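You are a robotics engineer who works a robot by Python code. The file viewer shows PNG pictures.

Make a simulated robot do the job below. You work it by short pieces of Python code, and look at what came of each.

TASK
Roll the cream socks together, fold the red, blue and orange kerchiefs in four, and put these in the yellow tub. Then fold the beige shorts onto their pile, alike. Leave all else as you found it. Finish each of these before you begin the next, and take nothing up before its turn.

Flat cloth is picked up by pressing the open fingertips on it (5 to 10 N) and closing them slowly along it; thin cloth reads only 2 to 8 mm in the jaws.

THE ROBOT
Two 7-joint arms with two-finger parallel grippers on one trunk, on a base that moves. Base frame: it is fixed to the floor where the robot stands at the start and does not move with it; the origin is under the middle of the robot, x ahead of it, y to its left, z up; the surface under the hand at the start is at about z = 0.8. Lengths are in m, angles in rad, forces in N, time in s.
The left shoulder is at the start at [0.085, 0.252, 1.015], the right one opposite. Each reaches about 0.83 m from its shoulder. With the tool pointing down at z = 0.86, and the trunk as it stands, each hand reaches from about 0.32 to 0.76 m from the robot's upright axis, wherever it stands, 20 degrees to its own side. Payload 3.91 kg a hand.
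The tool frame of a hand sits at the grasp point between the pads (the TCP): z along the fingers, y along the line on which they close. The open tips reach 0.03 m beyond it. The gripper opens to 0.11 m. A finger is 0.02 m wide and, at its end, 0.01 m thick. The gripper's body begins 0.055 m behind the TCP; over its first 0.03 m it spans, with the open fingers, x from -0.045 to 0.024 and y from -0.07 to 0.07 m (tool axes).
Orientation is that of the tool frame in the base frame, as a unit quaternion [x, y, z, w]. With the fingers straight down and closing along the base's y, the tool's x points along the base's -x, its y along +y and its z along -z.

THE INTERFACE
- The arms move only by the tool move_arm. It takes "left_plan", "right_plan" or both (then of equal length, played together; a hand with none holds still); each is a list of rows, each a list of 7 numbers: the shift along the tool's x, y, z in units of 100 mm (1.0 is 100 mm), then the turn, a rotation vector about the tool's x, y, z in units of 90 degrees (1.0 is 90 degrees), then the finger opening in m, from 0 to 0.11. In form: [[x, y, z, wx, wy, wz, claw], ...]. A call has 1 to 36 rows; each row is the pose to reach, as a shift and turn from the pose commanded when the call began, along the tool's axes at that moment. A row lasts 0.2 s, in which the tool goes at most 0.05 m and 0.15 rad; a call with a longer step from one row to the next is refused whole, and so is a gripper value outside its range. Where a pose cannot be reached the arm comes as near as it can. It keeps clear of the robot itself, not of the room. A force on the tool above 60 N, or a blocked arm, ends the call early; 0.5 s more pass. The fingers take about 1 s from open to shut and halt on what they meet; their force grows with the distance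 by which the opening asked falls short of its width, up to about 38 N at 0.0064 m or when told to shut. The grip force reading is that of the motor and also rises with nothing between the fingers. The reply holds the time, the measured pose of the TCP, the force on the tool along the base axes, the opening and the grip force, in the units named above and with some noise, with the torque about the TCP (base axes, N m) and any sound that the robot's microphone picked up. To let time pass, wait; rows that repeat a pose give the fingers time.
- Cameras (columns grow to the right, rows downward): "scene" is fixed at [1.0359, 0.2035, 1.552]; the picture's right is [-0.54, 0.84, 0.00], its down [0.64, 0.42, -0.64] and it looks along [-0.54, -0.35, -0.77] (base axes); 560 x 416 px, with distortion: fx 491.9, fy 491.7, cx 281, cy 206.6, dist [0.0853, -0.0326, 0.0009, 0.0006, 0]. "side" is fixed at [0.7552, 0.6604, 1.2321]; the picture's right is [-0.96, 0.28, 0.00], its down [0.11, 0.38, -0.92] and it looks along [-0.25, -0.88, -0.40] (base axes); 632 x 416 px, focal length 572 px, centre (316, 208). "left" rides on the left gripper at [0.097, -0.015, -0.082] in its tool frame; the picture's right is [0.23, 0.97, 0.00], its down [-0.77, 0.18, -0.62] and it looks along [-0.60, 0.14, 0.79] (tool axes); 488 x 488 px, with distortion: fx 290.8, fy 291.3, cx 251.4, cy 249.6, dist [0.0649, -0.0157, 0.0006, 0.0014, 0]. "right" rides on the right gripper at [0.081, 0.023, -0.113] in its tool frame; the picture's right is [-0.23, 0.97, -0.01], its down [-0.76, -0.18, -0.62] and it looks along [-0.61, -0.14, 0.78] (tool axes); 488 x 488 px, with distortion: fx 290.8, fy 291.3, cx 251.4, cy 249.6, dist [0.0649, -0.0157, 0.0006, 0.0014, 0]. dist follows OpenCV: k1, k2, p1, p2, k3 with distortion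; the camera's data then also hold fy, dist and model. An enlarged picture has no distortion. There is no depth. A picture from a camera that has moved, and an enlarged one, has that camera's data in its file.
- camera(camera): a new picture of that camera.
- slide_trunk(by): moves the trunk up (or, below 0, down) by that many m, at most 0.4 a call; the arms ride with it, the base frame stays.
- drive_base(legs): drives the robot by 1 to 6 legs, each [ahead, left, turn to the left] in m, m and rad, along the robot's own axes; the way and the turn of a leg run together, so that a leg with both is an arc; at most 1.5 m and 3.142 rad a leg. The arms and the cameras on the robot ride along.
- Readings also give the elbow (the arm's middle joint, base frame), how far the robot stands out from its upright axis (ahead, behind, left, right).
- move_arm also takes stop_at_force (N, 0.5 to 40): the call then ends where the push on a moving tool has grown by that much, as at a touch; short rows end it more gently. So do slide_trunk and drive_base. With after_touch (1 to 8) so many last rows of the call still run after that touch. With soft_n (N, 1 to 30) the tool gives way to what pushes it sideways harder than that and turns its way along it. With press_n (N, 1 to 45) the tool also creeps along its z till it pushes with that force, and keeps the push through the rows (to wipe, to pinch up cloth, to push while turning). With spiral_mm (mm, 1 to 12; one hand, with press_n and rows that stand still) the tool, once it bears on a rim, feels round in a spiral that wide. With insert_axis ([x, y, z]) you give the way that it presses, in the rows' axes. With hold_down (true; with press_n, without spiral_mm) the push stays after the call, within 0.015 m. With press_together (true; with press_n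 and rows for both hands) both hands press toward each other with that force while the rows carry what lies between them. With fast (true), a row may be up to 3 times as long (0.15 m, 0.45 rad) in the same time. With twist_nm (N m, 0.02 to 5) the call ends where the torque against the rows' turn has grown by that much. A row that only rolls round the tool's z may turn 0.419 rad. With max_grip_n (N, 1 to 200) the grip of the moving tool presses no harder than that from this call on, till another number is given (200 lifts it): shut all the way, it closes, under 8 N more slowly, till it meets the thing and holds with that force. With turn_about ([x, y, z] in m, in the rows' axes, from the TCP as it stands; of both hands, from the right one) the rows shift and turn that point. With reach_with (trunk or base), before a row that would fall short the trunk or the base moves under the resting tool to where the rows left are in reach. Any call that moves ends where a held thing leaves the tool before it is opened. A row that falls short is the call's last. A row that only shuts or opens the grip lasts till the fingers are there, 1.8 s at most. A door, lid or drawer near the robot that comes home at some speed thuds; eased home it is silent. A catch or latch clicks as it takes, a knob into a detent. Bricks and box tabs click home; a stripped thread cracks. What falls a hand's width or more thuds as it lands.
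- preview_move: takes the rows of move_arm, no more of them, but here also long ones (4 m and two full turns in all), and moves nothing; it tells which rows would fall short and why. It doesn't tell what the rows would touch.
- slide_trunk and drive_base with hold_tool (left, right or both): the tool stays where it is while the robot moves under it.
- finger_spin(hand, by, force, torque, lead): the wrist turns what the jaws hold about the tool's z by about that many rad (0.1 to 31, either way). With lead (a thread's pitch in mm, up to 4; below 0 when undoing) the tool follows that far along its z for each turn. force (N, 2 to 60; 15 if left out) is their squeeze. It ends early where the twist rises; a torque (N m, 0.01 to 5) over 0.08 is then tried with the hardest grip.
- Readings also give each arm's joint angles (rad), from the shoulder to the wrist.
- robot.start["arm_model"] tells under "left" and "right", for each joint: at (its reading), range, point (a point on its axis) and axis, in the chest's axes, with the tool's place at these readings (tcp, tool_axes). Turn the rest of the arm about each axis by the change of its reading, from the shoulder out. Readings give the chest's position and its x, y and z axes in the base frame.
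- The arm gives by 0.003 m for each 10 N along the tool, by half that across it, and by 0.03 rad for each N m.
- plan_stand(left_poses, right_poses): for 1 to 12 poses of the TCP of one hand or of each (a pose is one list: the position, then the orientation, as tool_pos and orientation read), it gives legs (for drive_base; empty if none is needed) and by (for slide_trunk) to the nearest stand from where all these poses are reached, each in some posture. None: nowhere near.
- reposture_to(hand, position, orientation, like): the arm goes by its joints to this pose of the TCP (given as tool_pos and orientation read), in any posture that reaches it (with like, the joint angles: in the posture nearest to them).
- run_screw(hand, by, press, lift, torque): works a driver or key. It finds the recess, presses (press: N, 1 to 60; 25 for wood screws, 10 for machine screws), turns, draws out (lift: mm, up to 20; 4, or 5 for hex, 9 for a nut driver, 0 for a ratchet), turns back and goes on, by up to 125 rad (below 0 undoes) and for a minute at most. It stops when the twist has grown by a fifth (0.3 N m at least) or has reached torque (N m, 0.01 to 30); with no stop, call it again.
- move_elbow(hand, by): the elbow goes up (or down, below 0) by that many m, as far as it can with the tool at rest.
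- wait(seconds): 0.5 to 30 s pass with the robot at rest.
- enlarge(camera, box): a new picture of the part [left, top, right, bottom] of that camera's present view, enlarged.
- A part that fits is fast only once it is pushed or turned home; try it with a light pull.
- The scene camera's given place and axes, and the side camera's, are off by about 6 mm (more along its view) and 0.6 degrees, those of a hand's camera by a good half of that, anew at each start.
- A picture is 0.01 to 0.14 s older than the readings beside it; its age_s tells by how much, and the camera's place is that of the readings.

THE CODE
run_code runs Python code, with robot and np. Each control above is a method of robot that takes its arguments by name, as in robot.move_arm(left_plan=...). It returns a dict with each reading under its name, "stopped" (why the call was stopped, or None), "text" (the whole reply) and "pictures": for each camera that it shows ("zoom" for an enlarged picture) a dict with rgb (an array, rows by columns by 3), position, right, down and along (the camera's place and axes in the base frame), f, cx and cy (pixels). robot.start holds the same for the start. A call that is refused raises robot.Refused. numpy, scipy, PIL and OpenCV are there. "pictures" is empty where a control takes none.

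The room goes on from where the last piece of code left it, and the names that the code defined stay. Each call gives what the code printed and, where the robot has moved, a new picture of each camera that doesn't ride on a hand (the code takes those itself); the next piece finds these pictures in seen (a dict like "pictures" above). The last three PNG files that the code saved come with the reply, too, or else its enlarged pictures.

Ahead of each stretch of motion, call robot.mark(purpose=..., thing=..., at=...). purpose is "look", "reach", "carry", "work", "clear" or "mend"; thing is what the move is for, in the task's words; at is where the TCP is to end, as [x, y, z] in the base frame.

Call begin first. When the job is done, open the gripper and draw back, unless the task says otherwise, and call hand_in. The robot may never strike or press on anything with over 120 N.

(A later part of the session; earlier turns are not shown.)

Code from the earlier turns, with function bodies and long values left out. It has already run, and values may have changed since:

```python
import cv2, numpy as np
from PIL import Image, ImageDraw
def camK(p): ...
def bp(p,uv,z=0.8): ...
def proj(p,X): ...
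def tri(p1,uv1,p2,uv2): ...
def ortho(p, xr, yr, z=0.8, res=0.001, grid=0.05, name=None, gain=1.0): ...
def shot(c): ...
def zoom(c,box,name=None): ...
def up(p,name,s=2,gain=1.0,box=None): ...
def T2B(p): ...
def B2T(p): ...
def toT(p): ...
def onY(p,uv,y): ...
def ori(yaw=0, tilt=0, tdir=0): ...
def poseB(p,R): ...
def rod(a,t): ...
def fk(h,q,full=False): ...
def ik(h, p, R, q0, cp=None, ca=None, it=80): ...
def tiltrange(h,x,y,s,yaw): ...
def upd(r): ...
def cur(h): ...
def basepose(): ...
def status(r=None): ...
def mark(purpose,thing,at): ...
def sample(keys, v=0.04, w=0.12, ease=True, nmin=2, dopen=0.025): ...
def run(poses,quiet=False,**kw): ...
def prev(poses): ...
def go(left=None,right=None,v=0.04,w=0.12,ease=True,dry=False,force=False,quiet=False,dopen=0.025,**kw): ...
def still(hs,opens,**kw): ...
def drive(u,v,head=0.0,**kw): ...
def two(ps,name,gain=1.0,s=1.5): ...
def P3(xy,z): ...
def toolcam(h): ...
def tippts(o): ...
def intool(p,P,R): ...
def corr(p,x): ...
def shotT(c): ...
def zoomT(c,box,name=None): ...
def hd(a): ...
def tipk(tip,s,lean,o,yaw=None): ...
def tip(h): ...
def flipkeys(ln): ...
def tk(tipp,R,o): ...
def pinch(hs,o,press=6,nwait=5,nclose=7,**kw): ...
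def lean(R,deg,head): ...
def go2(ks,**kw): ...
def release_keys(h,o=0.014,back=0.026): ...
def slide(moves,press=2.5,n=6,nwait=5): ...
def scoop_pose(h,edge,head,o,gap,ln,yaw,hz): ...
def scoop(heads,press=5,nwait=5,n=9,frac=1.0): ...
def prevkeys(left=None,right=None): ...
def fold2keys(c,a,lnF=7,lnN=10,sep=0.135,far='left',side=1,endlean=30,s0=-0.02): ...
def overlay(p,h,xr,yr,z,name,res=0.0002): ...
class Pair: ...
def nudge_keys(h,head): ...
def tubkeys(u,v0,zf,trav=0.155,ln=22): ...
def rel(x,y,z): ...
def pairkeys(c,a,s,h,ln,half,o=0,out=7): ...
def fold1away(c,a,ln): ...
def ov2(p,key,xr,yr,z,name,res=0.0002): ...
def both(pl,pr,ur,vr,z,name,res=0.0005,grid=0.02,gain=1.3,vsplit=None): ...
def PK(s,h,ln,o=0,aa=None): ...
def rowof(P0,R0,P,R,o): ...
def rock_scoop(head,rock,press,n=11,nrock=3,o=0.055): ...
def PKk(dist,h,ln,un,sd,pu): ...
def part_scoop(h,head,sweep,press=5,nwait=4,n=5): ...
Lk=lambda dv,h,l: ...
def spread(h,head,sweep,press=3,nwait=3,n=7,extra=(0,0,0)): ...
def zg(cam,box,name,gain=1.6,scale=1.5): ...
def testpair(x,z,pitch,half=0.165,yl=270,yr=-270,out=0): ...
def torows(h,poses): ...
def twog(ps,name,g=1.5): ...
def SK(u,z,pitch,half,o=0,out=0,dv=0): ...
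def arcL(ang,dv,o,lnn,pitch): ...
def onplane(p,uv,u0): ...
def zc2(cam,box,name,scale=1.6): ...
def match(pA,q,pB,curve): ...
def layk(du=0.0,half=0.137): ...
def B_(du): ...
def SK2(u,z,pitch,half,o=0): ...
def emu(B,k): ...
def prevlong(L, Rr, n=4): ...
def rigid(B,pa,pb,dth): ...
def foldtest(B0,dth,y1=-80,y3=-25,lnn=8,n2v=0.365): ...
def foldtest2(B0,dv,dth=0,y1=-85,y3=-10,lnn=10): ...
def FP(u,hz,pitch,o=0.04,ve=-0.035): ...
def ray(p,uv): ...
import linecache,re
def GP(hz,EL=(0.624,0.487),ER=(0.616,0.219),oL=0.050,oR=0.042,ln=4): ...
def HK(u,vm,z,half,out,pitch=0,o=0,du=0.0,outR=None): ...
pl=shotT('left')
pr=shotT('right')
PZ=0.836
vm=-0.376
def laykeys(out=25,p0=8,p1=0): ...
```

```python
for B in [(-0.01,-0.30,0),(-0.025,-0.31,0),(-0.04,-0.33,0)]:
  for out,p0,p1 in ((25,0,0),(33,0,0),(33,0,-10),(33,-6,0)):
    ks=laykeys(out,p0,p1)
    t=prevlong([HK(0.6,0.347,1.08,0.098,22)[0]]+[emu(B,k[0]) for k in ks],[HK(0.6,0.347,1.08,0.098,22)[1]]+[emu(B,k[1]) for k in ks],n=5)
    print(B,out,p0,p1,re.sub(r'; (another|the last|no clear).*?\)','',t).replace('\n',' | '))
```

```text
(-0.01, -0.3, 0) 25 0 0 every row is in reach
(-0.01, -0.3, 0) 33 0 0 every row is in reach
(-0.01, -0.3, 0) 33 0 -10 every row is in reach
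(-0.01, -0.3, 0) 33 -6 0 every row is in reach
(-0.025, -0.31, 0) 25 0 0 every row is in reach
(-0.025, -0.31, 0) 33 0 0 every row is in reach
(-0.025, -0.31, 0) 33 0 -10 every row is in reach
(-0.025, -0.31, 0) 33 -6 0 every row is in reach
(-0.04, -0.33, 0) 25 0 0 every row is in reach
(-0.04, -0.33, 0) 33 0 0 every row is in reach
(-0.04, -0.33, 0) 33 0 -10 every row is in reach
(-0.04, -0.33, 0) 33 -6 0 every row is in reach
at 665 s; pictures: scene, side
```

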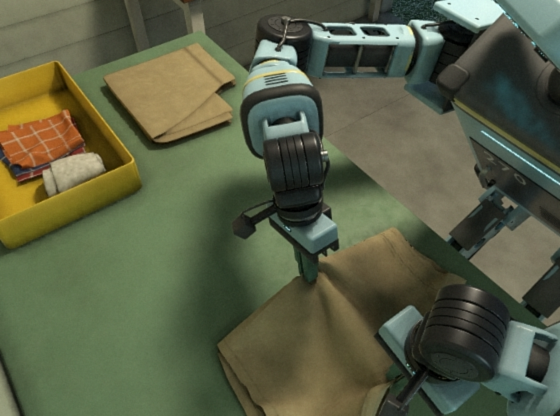

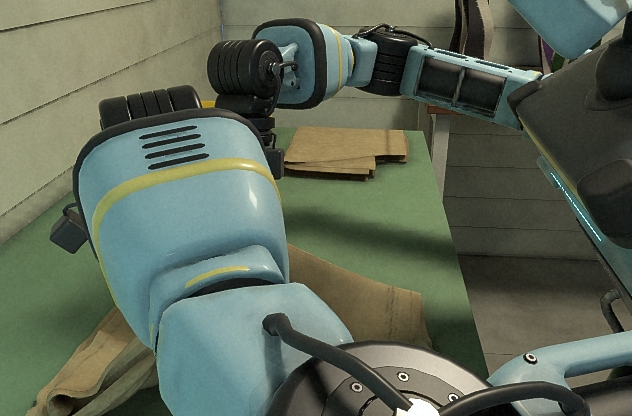

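```python
c=rel(0.43,-0.07,0)
mark('carry','beige shorts',(c[0],c[1],1.165))
ks=[HK(0.605,0.347,1.0,0.098,20,du=0.002),HK(0.575,0.33,1.095,0.098,26,du=0.002),HK(c[0],c[1],1.14,0.098,28,du=0.0024)]
r=go2(ks,v=0.032)
pl=shotT('left'); pr=shotT('right'); ps=shotT('scene'); pd=shotT('side')
Image.fromarray(np.clip(ps['rgb']*1.3,0,255).astype(np.uint8)).resize((1120,832),Image.LANCZOS).save('a.png')
Image.fromarray(np.clip(pd['rgb']*1.3,0,255).astype(np.uint8)).resize((1264,832),Image.LANCZOS).save('b.png')
Image.fromarray(np.clip(np.hstack([pl['rgb'],pr['rgb']])*1.2,0,255).astype(np.uint8)).resize((1464,732),Image.LANCZOS).save('c.png')
print([l for l in r['text'].split('\n') if 'stands' in l])
```

```text
12 rows; preview: every row is in reach
left p [0.5009 0.3674 1.1685] z [ 0.   -0.46 -0.89] yaw -180.0 open 0.0045 grip 8.2 F [-1.4 -1.2 -1.3] elb [0.44 0.7  1.16]
right p [0.497  0.1435 1.1669] z [-0.    0.47 -0.88] yaw -180.0 open 0.0045 grip 25.3 F [ 7.5 -0.9 -5.1] elb [ 0.36 -0.14  1.15]
t 668.3 base [ 0.071  0.336 -0.024]
['stands out: [0.53, 0.32, 0.45, 0.55]']
at 670 s; pictures: scene, side, a.png, b.png, c.png
```

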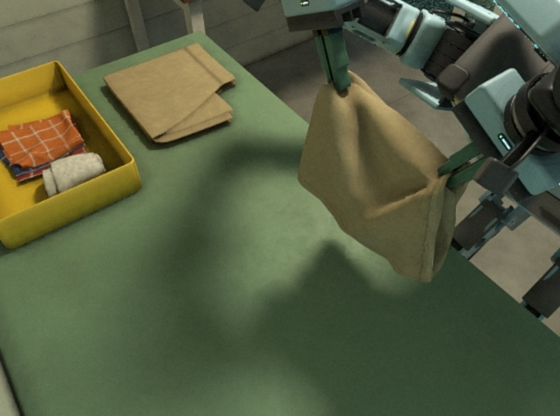

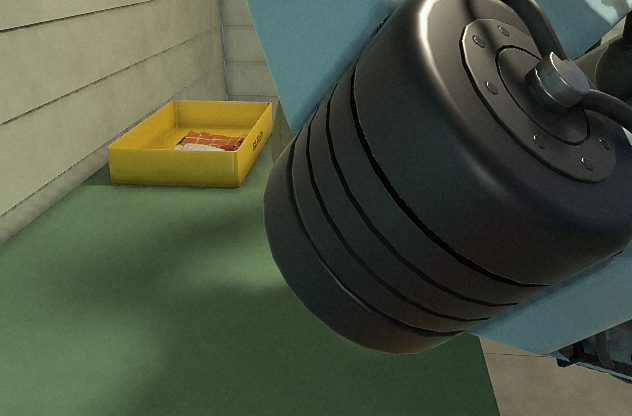

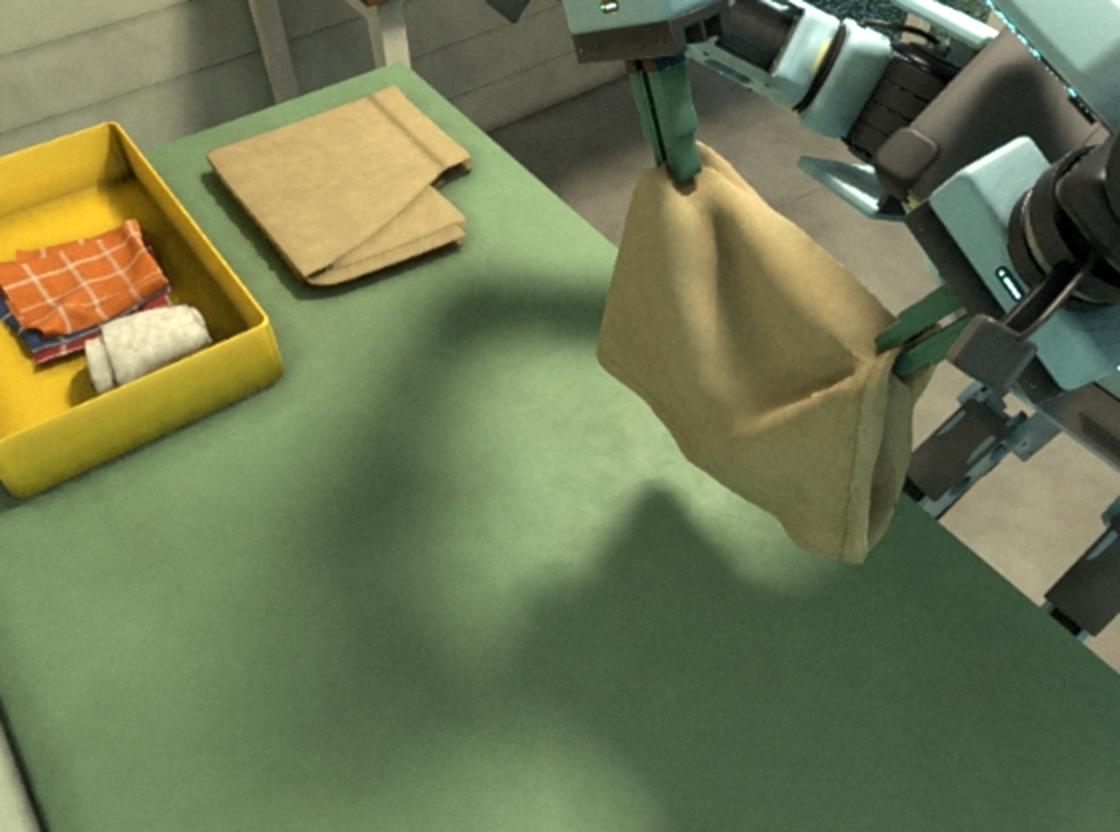

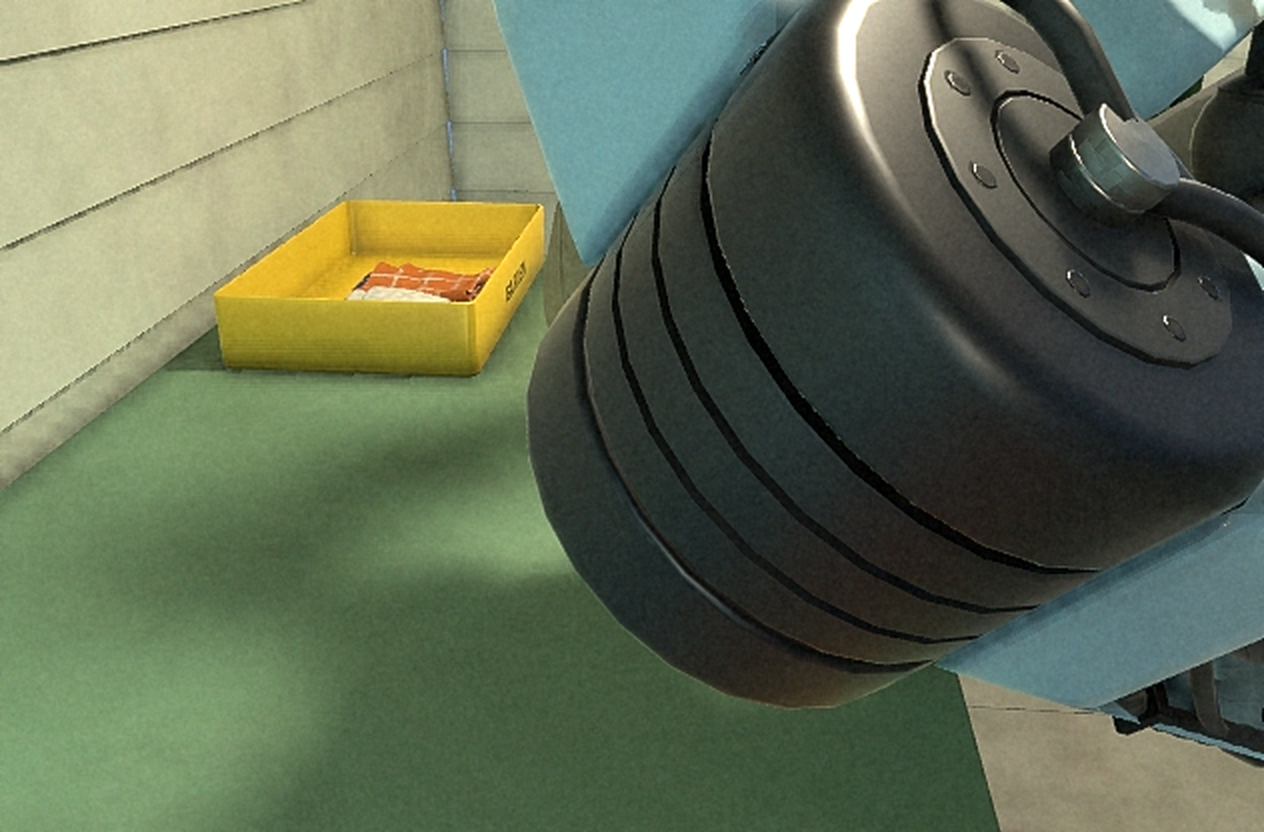

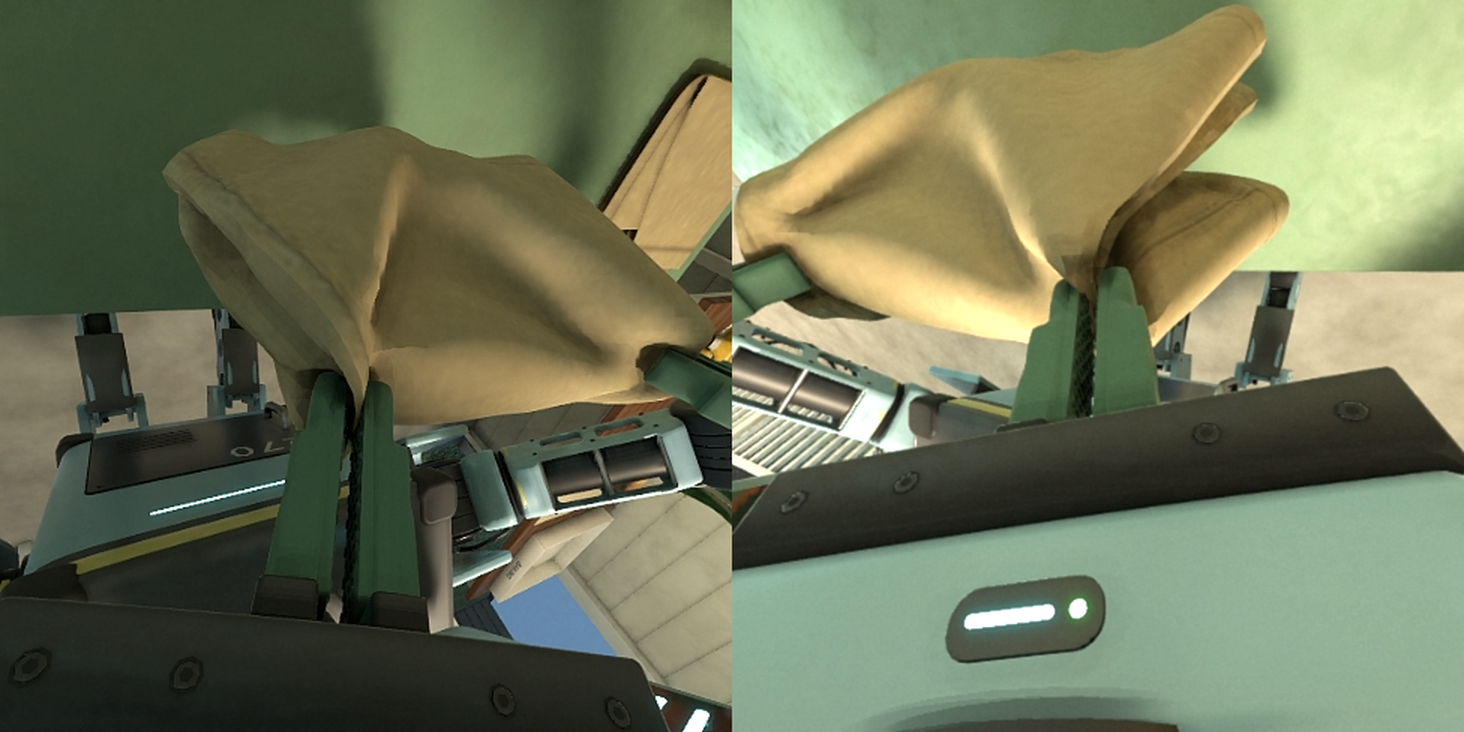

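```python
mark('carry','beige shorts',(0.41,-0.372,1.165))
r=drive(-0.02,-0.30,0.0)
print(tip('left'),tip('right'))
pl=shotT('left'); pr=shotT('right'); ps=shotT('scene'); pd=shotT('side')
zs=zg('scene',[80,0,300,170],'a.png',gain=1.3,scale=1.6)
zd=zg('side',[260,0,480,200],'b.png',gain=1.3,scale=1.6)
Image.fromarray(np.clip(np.hstack([pl['rgb'],pr['rgb']])*1.2,0,255).astype(np.uint8)).resize((1464,732),Image.LANCZOS).save('c.png')
```

```text
left p [ 0.4102 -0.2387  1.169 ] z [ 0.02 -0.46 -0.89] yaw -177.8 open 0.0045 grip 8.1 F [-1.3 -1.  -1.4] elb [0.34 0.09 1.16]
right p [ 0.4154 -0.4622  1.1663] z [-0.02  0.47 -0.88] yaw -178.0 open 0.0045 grip 24.9 F [ 7.5 -0.2 -5.1] elb [ 0.28 -0.76  1.15]
t 677.1 base [-0.019 -0.285  0.013]
[ 0.41064447 -0.25264337  1.14244445] [ 0.41480171 -0.44822543  1.13976103]
at 679 s; pictures: scene, side, a.png, b.png, c.png
```

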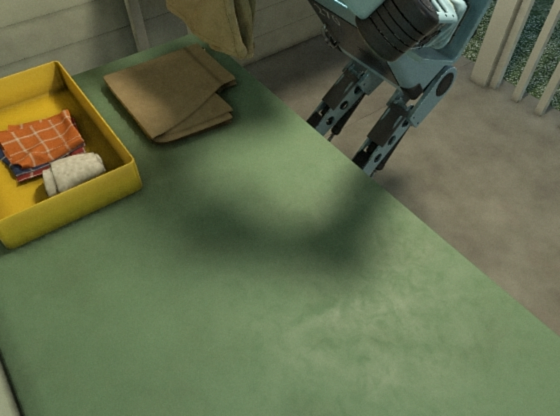

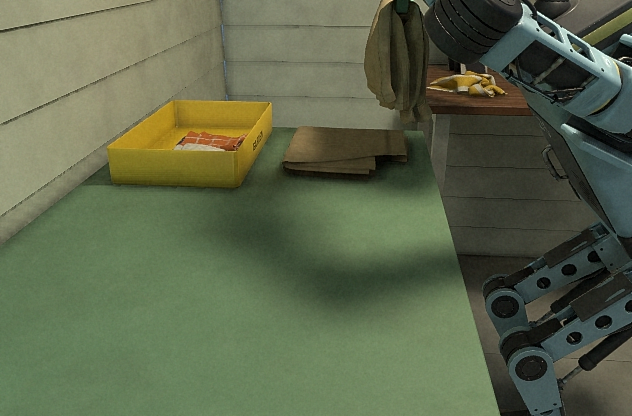

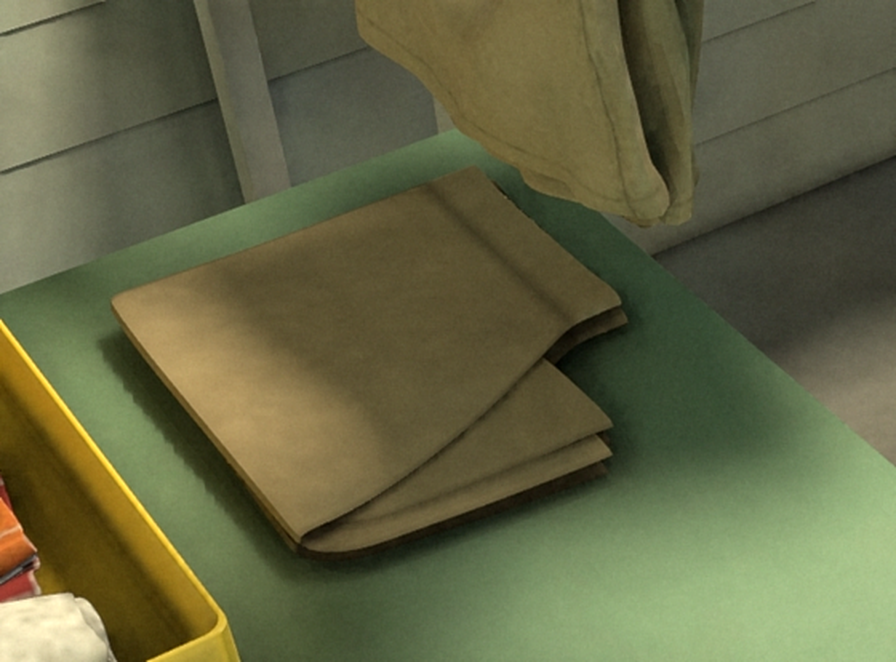

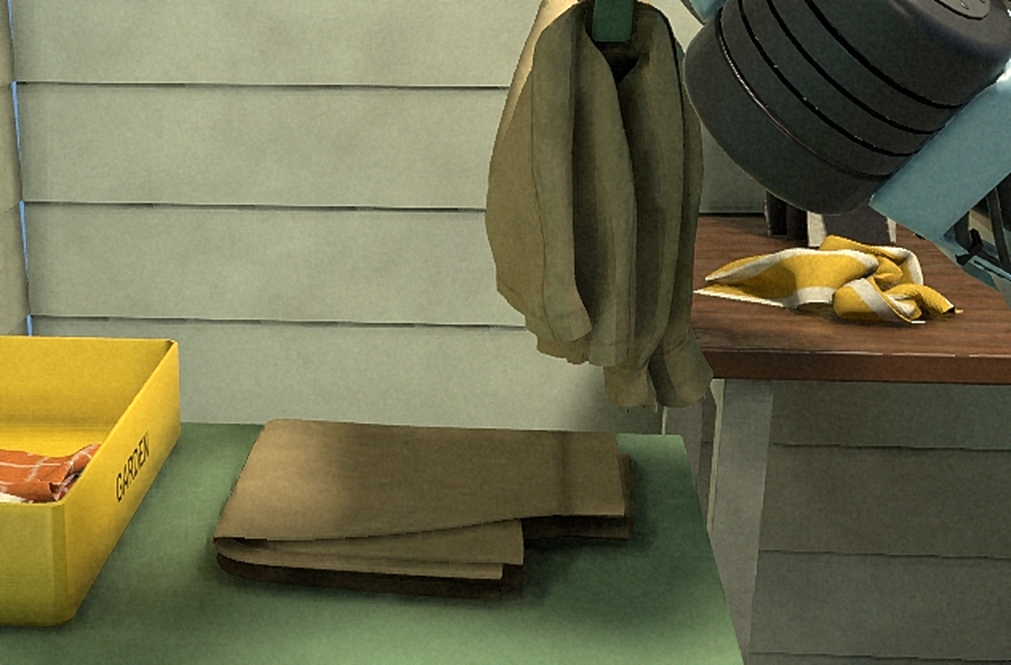

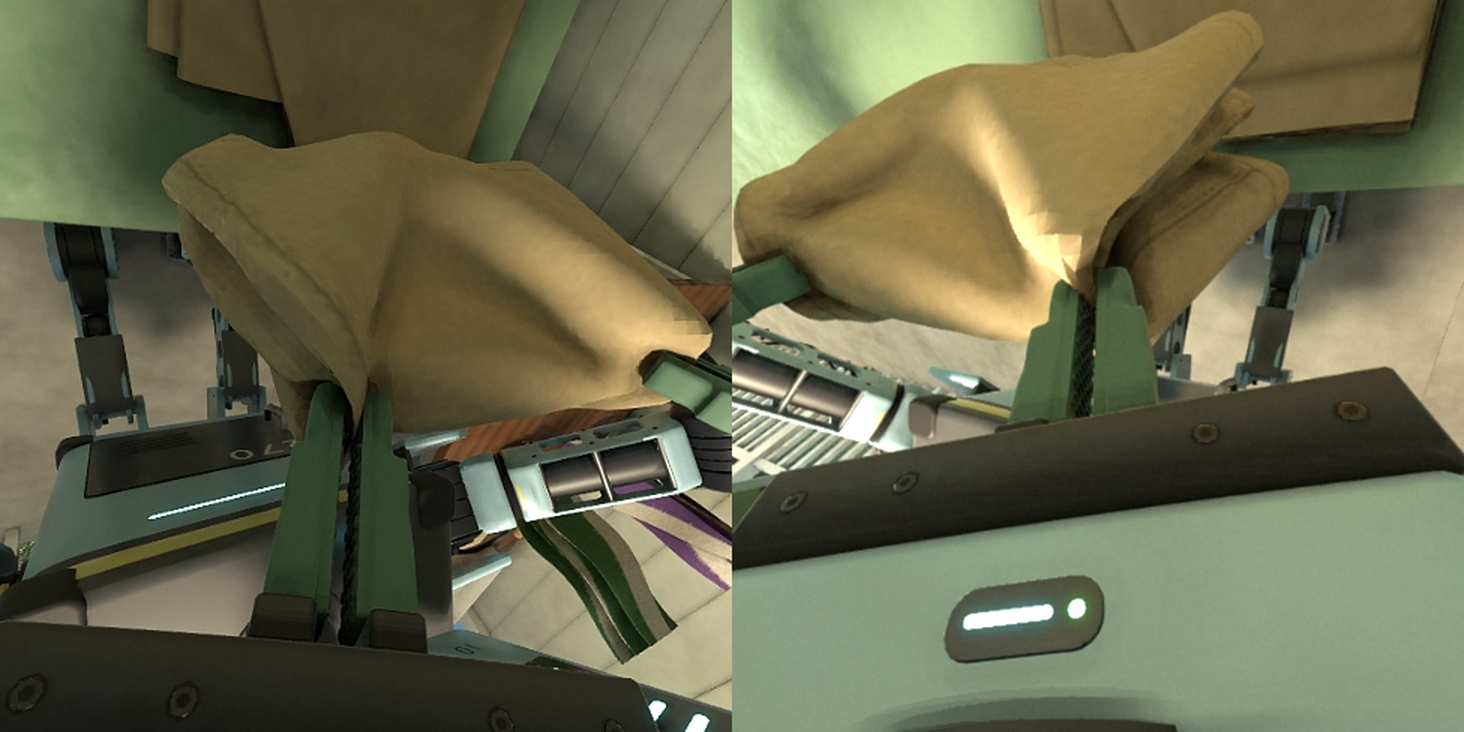

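```python
def mtri(obs):
    A=np.zeros((3,3)); b=np.zeros(3); rs=[]
    for p,uv in obs:
        c,v=ray(p,np.array([uv],float)); v=v[0]; M=np.eye(3)-np.outer(v,v); A+=M; b+=M@c; rs.append((c,M))
    x=np.linalg.solve(A,b); return np.round(x,4),[round(float(np.linalg.norm(M@(x-c))),4) for c,M in rs]
S_=lambda x,y:(zs,(x/1.6,y/1.6)); D_=lambda x,y:(zd,(x/1.6,y/1.6)); L_=lambda x,y:(pl,(x/1.5,y/1.5)); R_=lambda x,y:(pr,((x-732)/1.5,y/1.5))
print('near right top',mtri([S_(478,166),D_(617,433),R_(1413,121)]))
print('near left top',mtri([S_(622,301),D_(625,514)]))
print('hem left top',mtri([S_(613,426),D_(522,563),L_(178,78)]))
print('hem 2',mtri([S_(611,455),D_(502,578),L_(148,49)]))
print('notch',mtri([S_(543,359),D_(522,520),L_(283,101)]))
print('far left top',mtri([S_(301,540),D_(216,538)]))
print('far right top',mtri([S_(112,299),D_(269,421)]))
print('hang hem outer top leg',mtri([S_(667,215),D_(590,332)]))
print('hang hem inner',mtri([S_(360,35),R_(1250,15)]))
for nm,uv,v0 in (('hem far',(498,290),-0.42),('hem mid',(540,355),-0.33),('hem lower leg',(612,364),-0.23),('waist a',(630,406),-0.3),('waist b',(700,400),-0.3)):
    c,v=ray(zd,np.array([uv],float)/1.6); print(nm,np.round(c+v[0]*(v0-c[1])/v[0,1],3))
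```

```text
near right top (array([ 0.3759, -0.5372,  0.824 ]), [0.0113, 0.0105, 0.0037])
near left top (array([ 0.3829, -0.328 ,  0.8323]), [0.0072, 0.0072])
hem left top (array([ 0.4483, -0.2442,  0.8231]), [0.0093, 0.0076, 0.003])
hem 2 (array([ 0.4606, -0.2261,  0.8193]), [0.0091, 0.0076, 0.0027])
notch (array([ 0.4497, -0.3228,  0.8252]), [0.0102, 0.0085, 0.0038])
far left top (array([ 0.6451, -0.2403,  0.8368]), [0.0079, 0.0079])
far right top (array([ 0.6432, -0.5032,  0.8409]), [0.0078, 0.0078])
hang hem outer top leg (array([ 0.4209, -0.2005,  0.9793]), [0.011, 0.011])
hang hem inner (array([ 0.4726, -0.4594,  0.9713]), [0.0009, 0.0009])
hem far [ 0.468 -0.42   0.966]
hem mid [ 0.439 -0.33   0.943]
hem lower leg [ 0.398 -0.23   0.962]
waist a [ 0.381 -0.3    0.918]
waist b [ 0.338 -0.3    0.923]
at 679 s; pictures: none, as the robot has not moved
```

```python
PZ=0.832; vm=-0.385
def LK(u,h,out=28,p=0): return HK(u,vm,PZ+h,0.098,out,p)
ks=[LK(0.408,0.262),LK(0.426,0.203),LK(0.475,0.176),LK(0.528,0.153)]
print(go2(ks+[LK(0.585,0.09),LK(0.64,0.028)],v=0.025,dry=True))
mark('carry','beige shorts',(0.528,vm,1.01))
r=go2(ks,v=0.022)
pl=shotT('left'); pr=shotT('right'); ps=shotT('scene'); pd=shotT('side')
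zs=zg('scene',[80,0,300,170],'a.png',gain=1.5,scale=1.6)
zd=zg('side',[260,20,460,200],'b.png',gain=1.5,scale=1.6)
Image.fromarray(np.clip(np.hstack([pl['rgb'],pr['rgb']])*1.2,0,255).astype(np.uint8)).resize((1464,732),Image.LANCZOS).save('c.png')
```

```text
18 rows; preview: every row is in reach
True
13 rows; preview: every row is in reach
left p [ 0.528  -0.2734  1.014 ] z [ 0.   -0.47 -0.88] yaw -179.9 open 0.0045 grip 8.0 F [-1.3 -1.4 -0.8] elb [0.38 0.06 1.07]
right p [ 0.5275 -0.4969  1.0111] z [-0.    0.47 -0.88] yaw -179.9 open 0.0045 grip 25.6 F [ 7.4 -0.1 -4.8] elb [ 0.3  -0.77  1.07]
t 682.0 base [-0.019 -0.285  0.013]
at 682 s; pictures: scene, side, a.png, b.png, c.png
```

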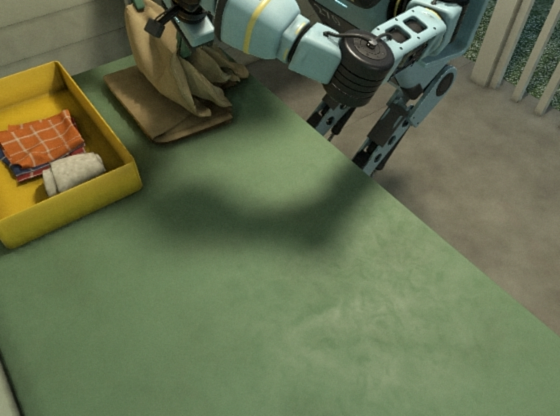

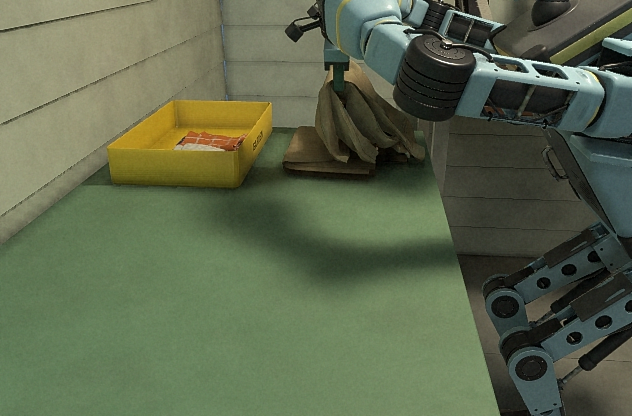

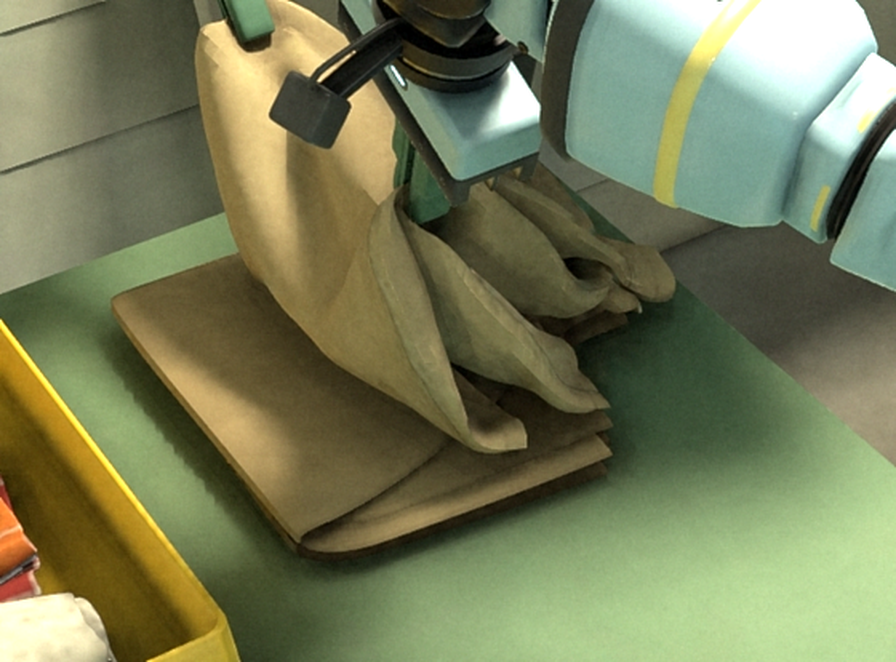

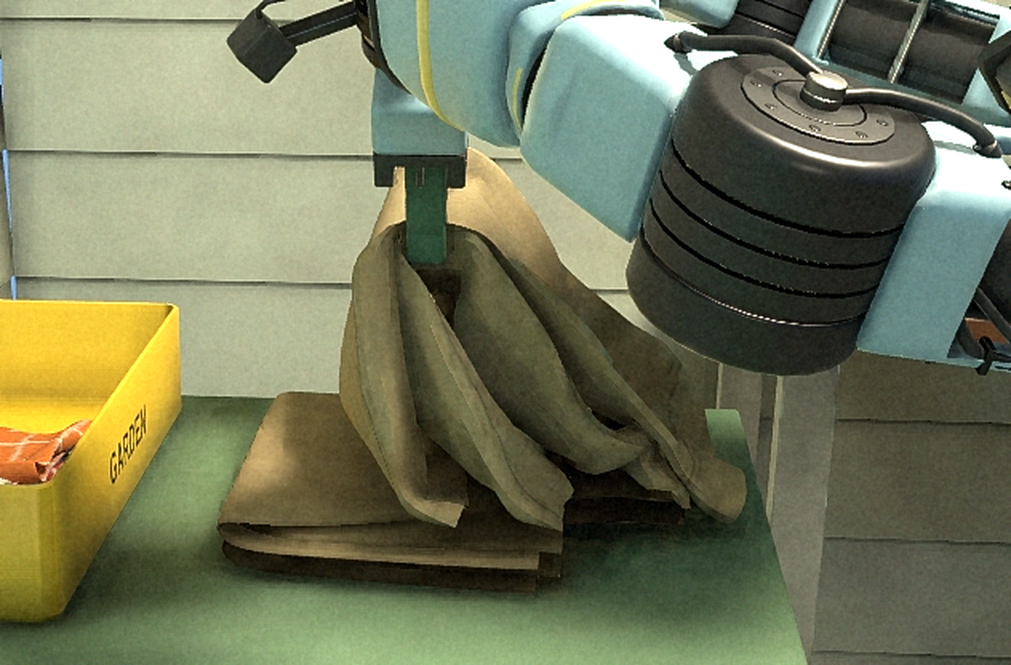

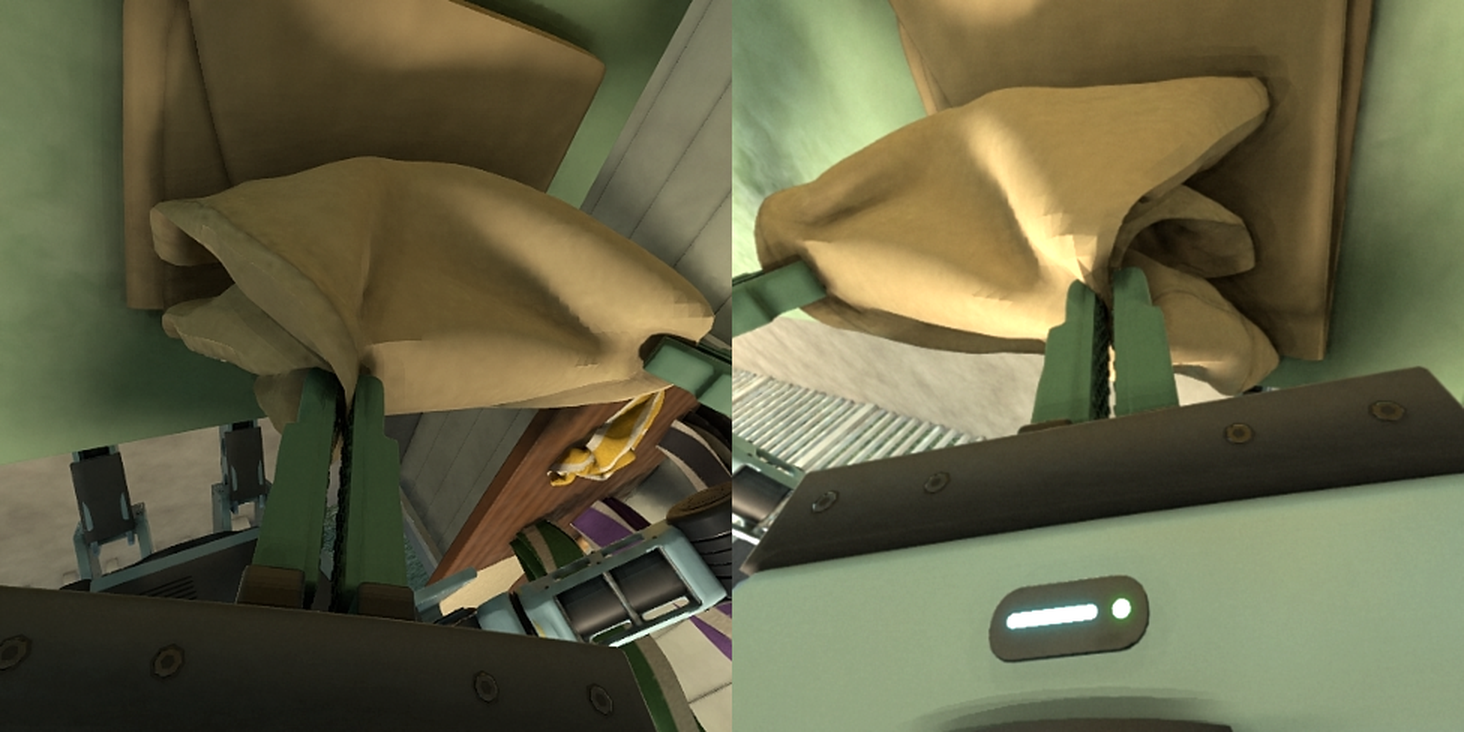

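```python
print('outer leg, outer corner',mtri([S_(526,448),D_(459,525),L_(163,262)]))
print('inner leg, outer corner',mtri([S_(609,406),D_(560,529),L_(165,322)]))
print('pile hem2',mtri([S_(611,455),D_(538,569),L_(128,307)]))
print('pile far right',mtri([S_(112,299),D_(278,394),L_(603,62)]))
for nm,uv in (('outer leg inner end',(1268,95)),('inner leg inner end',(1252,262)),('pile right edge',(1335,130)),('pile near right',(1322,358))):
    print(nm,np.round(bp(pr,np.array([R_(*uv)[1]]),0.838),3))
zg('right',[250,20,420,200],'a.png',gain=2.0,scale=1.5)
zg('left',[90,90,260,260],'b.png',gain=2.0,scale=1.5)
```

```text
outer leg, outer corner (array([ 0.5046, -0.2457,  0.8362]), [0.012, 0.0077, 0.0054])
inner leg, outer corner (array([ 0.451 , -0.2472,  0.8337]), [0.0074, 0.0099, 0.0065])
pile hem2 (array([ 0.4603, -0.228 ,  0.8179]), [0.0093, 0.0077, 0.003])
pile far right (array([ 0.6438, -0.5149,  0.8383]), [0.0102, 0.006, 0.0052])
outer leg inner end [[ 0.554 -0.503  0.838]]
inner leg inner end [[ 0.464 -0.495  0.838]]
pile right edge [[ 0.534 -0.535  0.838]]
pile near right [[ 0.391 -0.54   0.838]]
at 682 s; pictures: a.png, b.png
```

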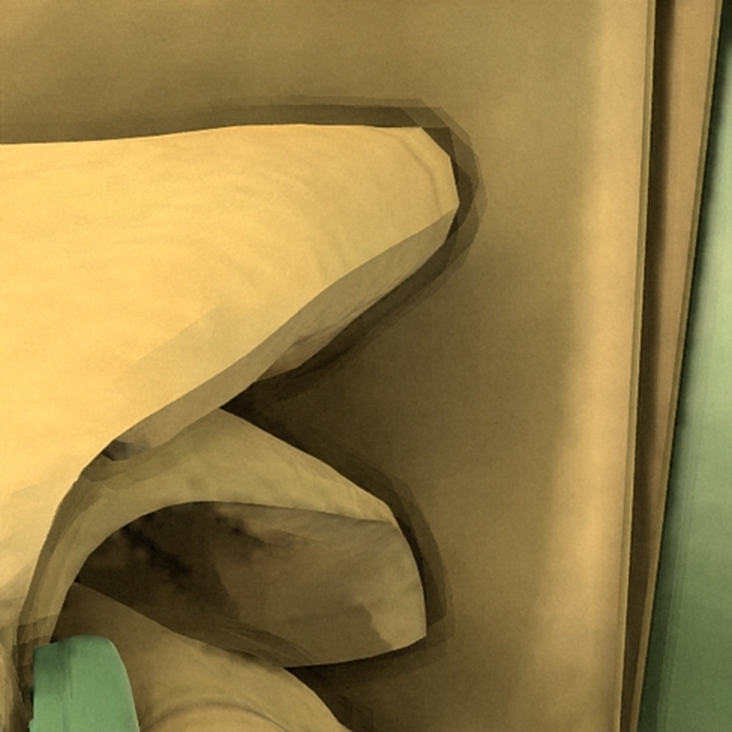

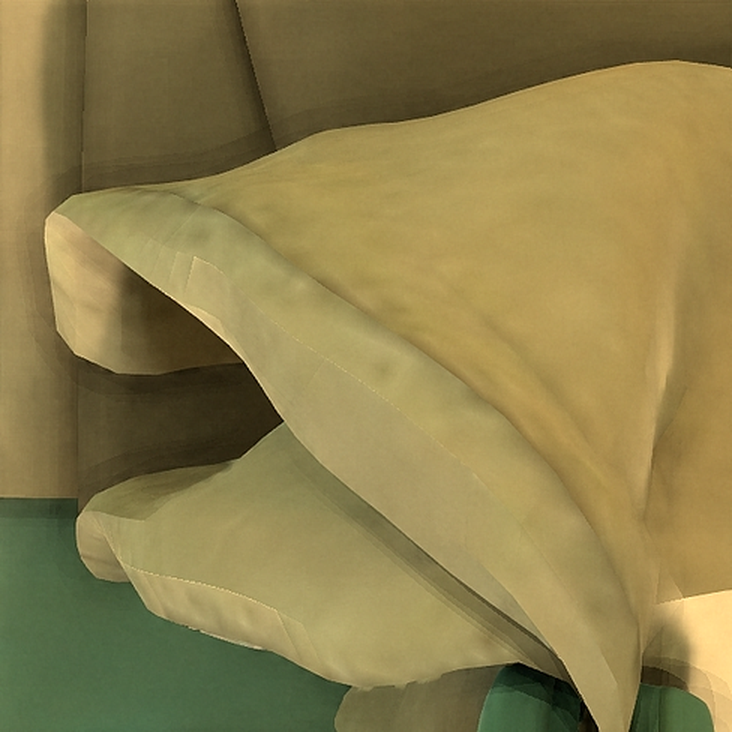

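```python
for u0,p in ((0.30,-22),(0.30,-28),(0.315,-20)):
    k1=[LK(0.47,0.205,p=-6),LK(0.37,0.225,p=p*0.8),LK(u0,0.19,p=p),LK(u0+0.02,0.14,p=p),LK(0.40,0.105,p=p*0.8),LK(0.53,0.08,p=p*0.5),LK(0.64,0.03,p=-5)]
    print(u0,p); go2(k1,v=0.03,dry=True)
```

```text
0.3 -22
23 rows; preview: every row is in reach
0.3 -28
23 rows; preview: every row is in reach
0.315 -20
22 rows; preview: every row is in reach
at 682 s; pictures: scene, side
```

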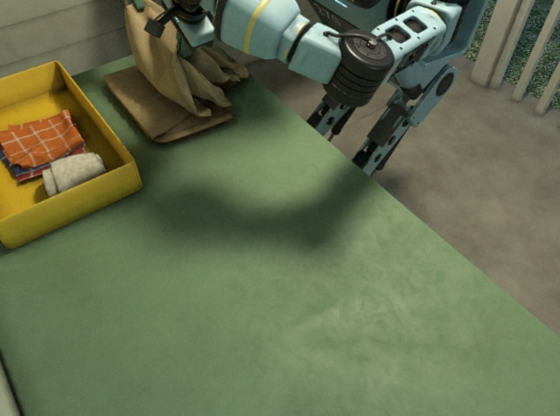

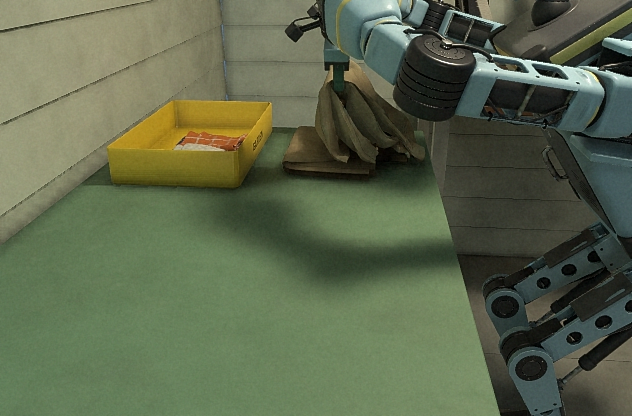

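```python
mark('mend','beige shorts',(0.31,vm,1.0))
k1=[LK(0.475,0.21,p=-6),LK(0.38,0.24,p=-18),LK(0.298,0.195,p=-25),LK(0.305,0.145,p=-25)]
r=go2(k1,v=0.028)
pl=shotT('left'); pr=shotT('right'); ps=shotT('scene'); pd=shotT('side')
zs=zg('scene',[80,0,300,170],'a.png',gain=1.5,scale=1.6)
zd=zg('side',[280,20,520,230],'b.png',gain=1.5,scale=1.6)
Image.fromarray(np.clip(np.hstack([pl['rgb'],pr['rgb']])*1.2,0,255).astype(np.uint8)).resize((1464,732),Image.LANCZOS).save('c.png')
```

```text
13 rows; preview: every row is in reach
left p [ 0.3164 -0.2724  1.0043] z [-0.37 -0.46 -0.8 ] yaw -167.4 open 0.0045 grip 7.9 F [-1.3 -0.7 -0.9] elb [0.36 0.11 1.06]
right p [ 0.3161 -0.4972  1.0005] z [-0.37  0.47 -0.8 ] yaw -192.7 open 0.0045 grip 24.9 F [ 7.5 -0.9 -4.4] elb [ 0.22 -0.83  1.06]
t 684.9 base [-0.019 -0.285  0.013]
at 687 s; pictures: scene, side, a.png, b.png, c.png
```

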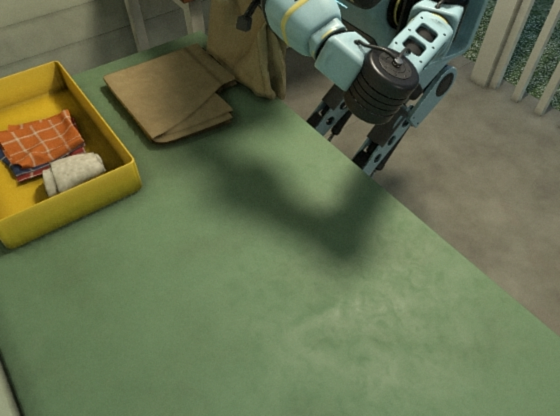

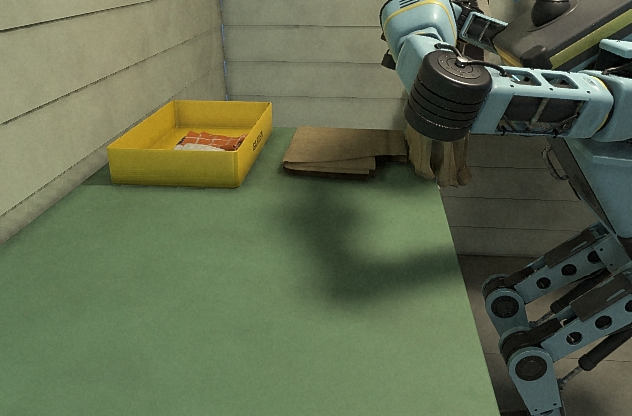

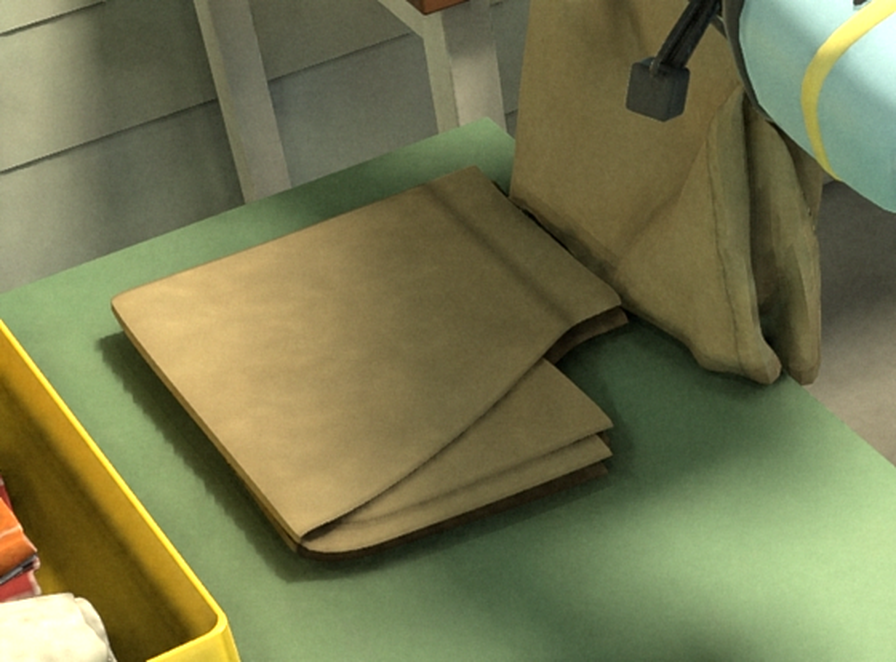

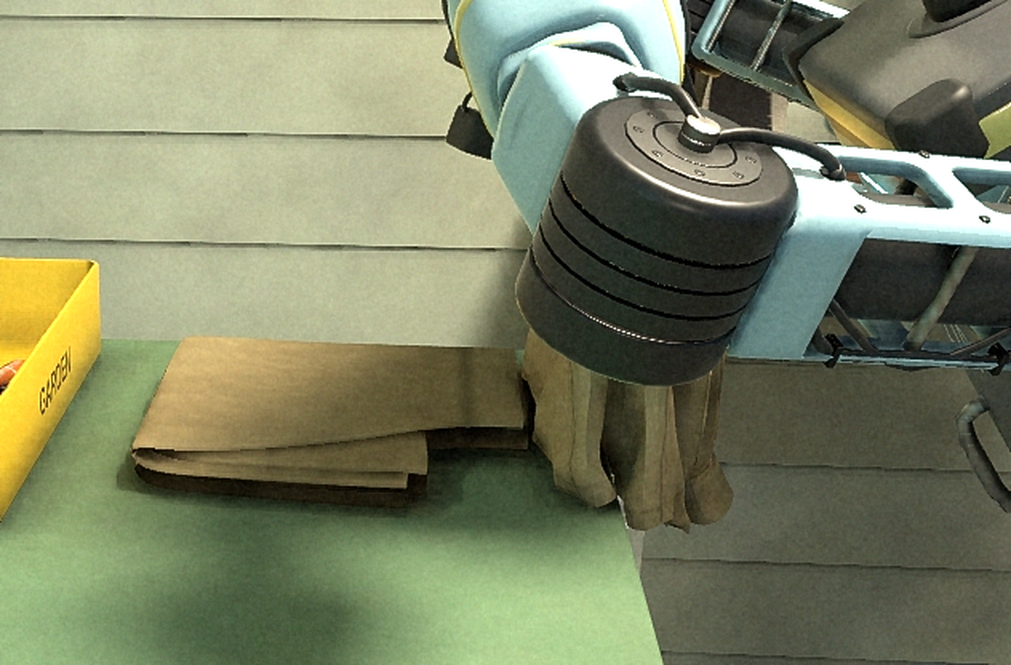

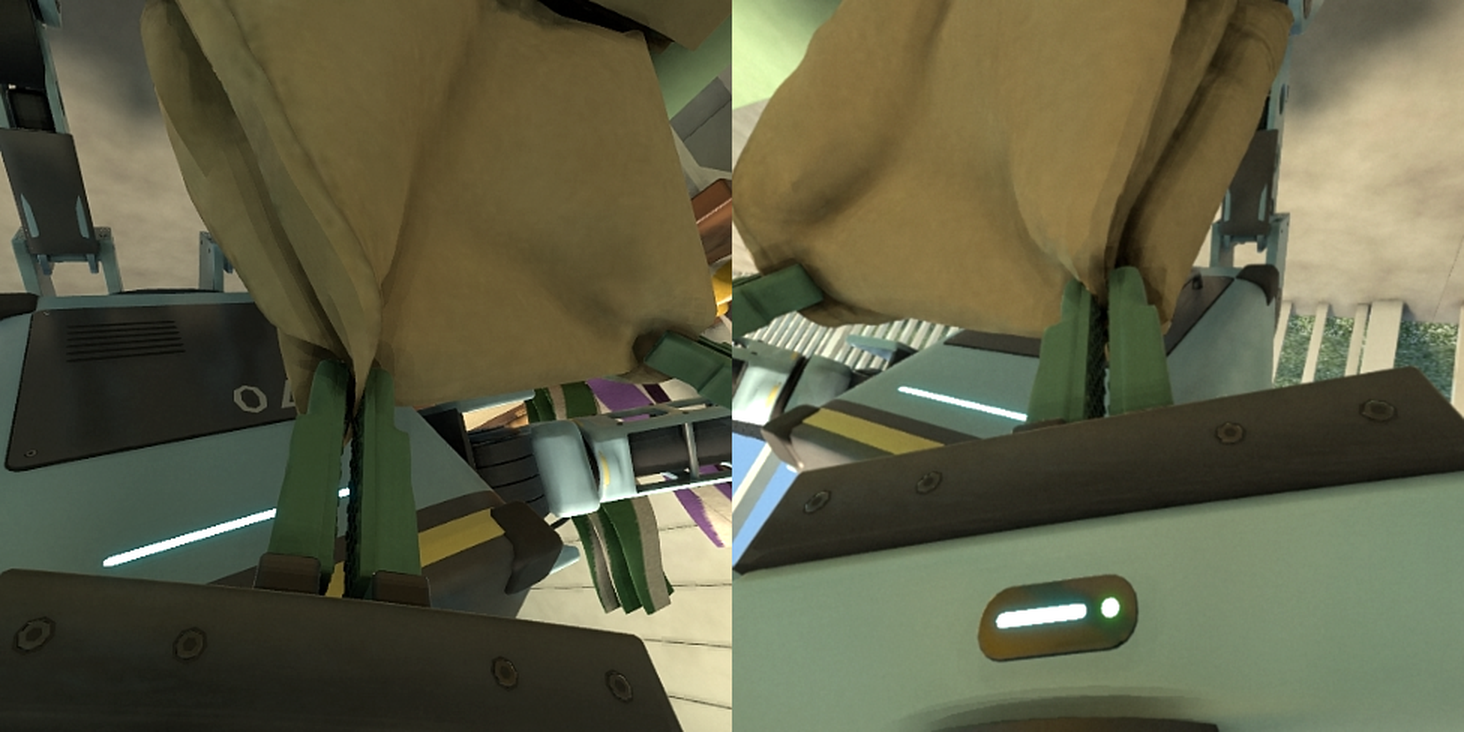

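```python
vm=-0.392
mark('carry','beige shorts',(0.53,vm,0.94))
k1=[LK(0.365,0.132,p=-23),LK(0.44,0.105,p=-19),LK(0.525,0.08,p=-14)]
r=go2(k1,v=0.022)
pl=shotT('left'); pr=shotT('right'); ps=shotT('scene'); pd=shotT('side')
zs=zg('scene',[80,0,300,170],'a.png',gain=1.5,scale=1.6)
zd=zg('side',[260,40,470,210],'b.png',gain=1.5,scale=1.6)
Image.fromarray(np.clip(np.hstack([pl['rgb'],pr['rgb']])*1.2,0,255).astype(np.uint8)).resize((1464,732),Image.LANCZOS).save('c.png')
```

```text
12 rows; preview: every row is in reach
left p [ 0.5312 -0.2806  0.9407] z [-0.22 -0.47 -0.85] yaw -172.4 open 0.0045 grip 8.5 F [-1.3 -1.4 -0.7] elb [0.39 0.05 1.03]
right p [ 0.532  -0.504   0.9373] z [-0.22  0.47 -0.85] yaw -187.4 open 0.0045 grip 24.5 F [ 6.5 -0.4 -4.6] elb [ 0.32 -0.76  1.04]
t 689.8 base [-0.019 -0.285  0.013]
at 690 s; pictures: scene, side, a.png, b.png, c.png
```

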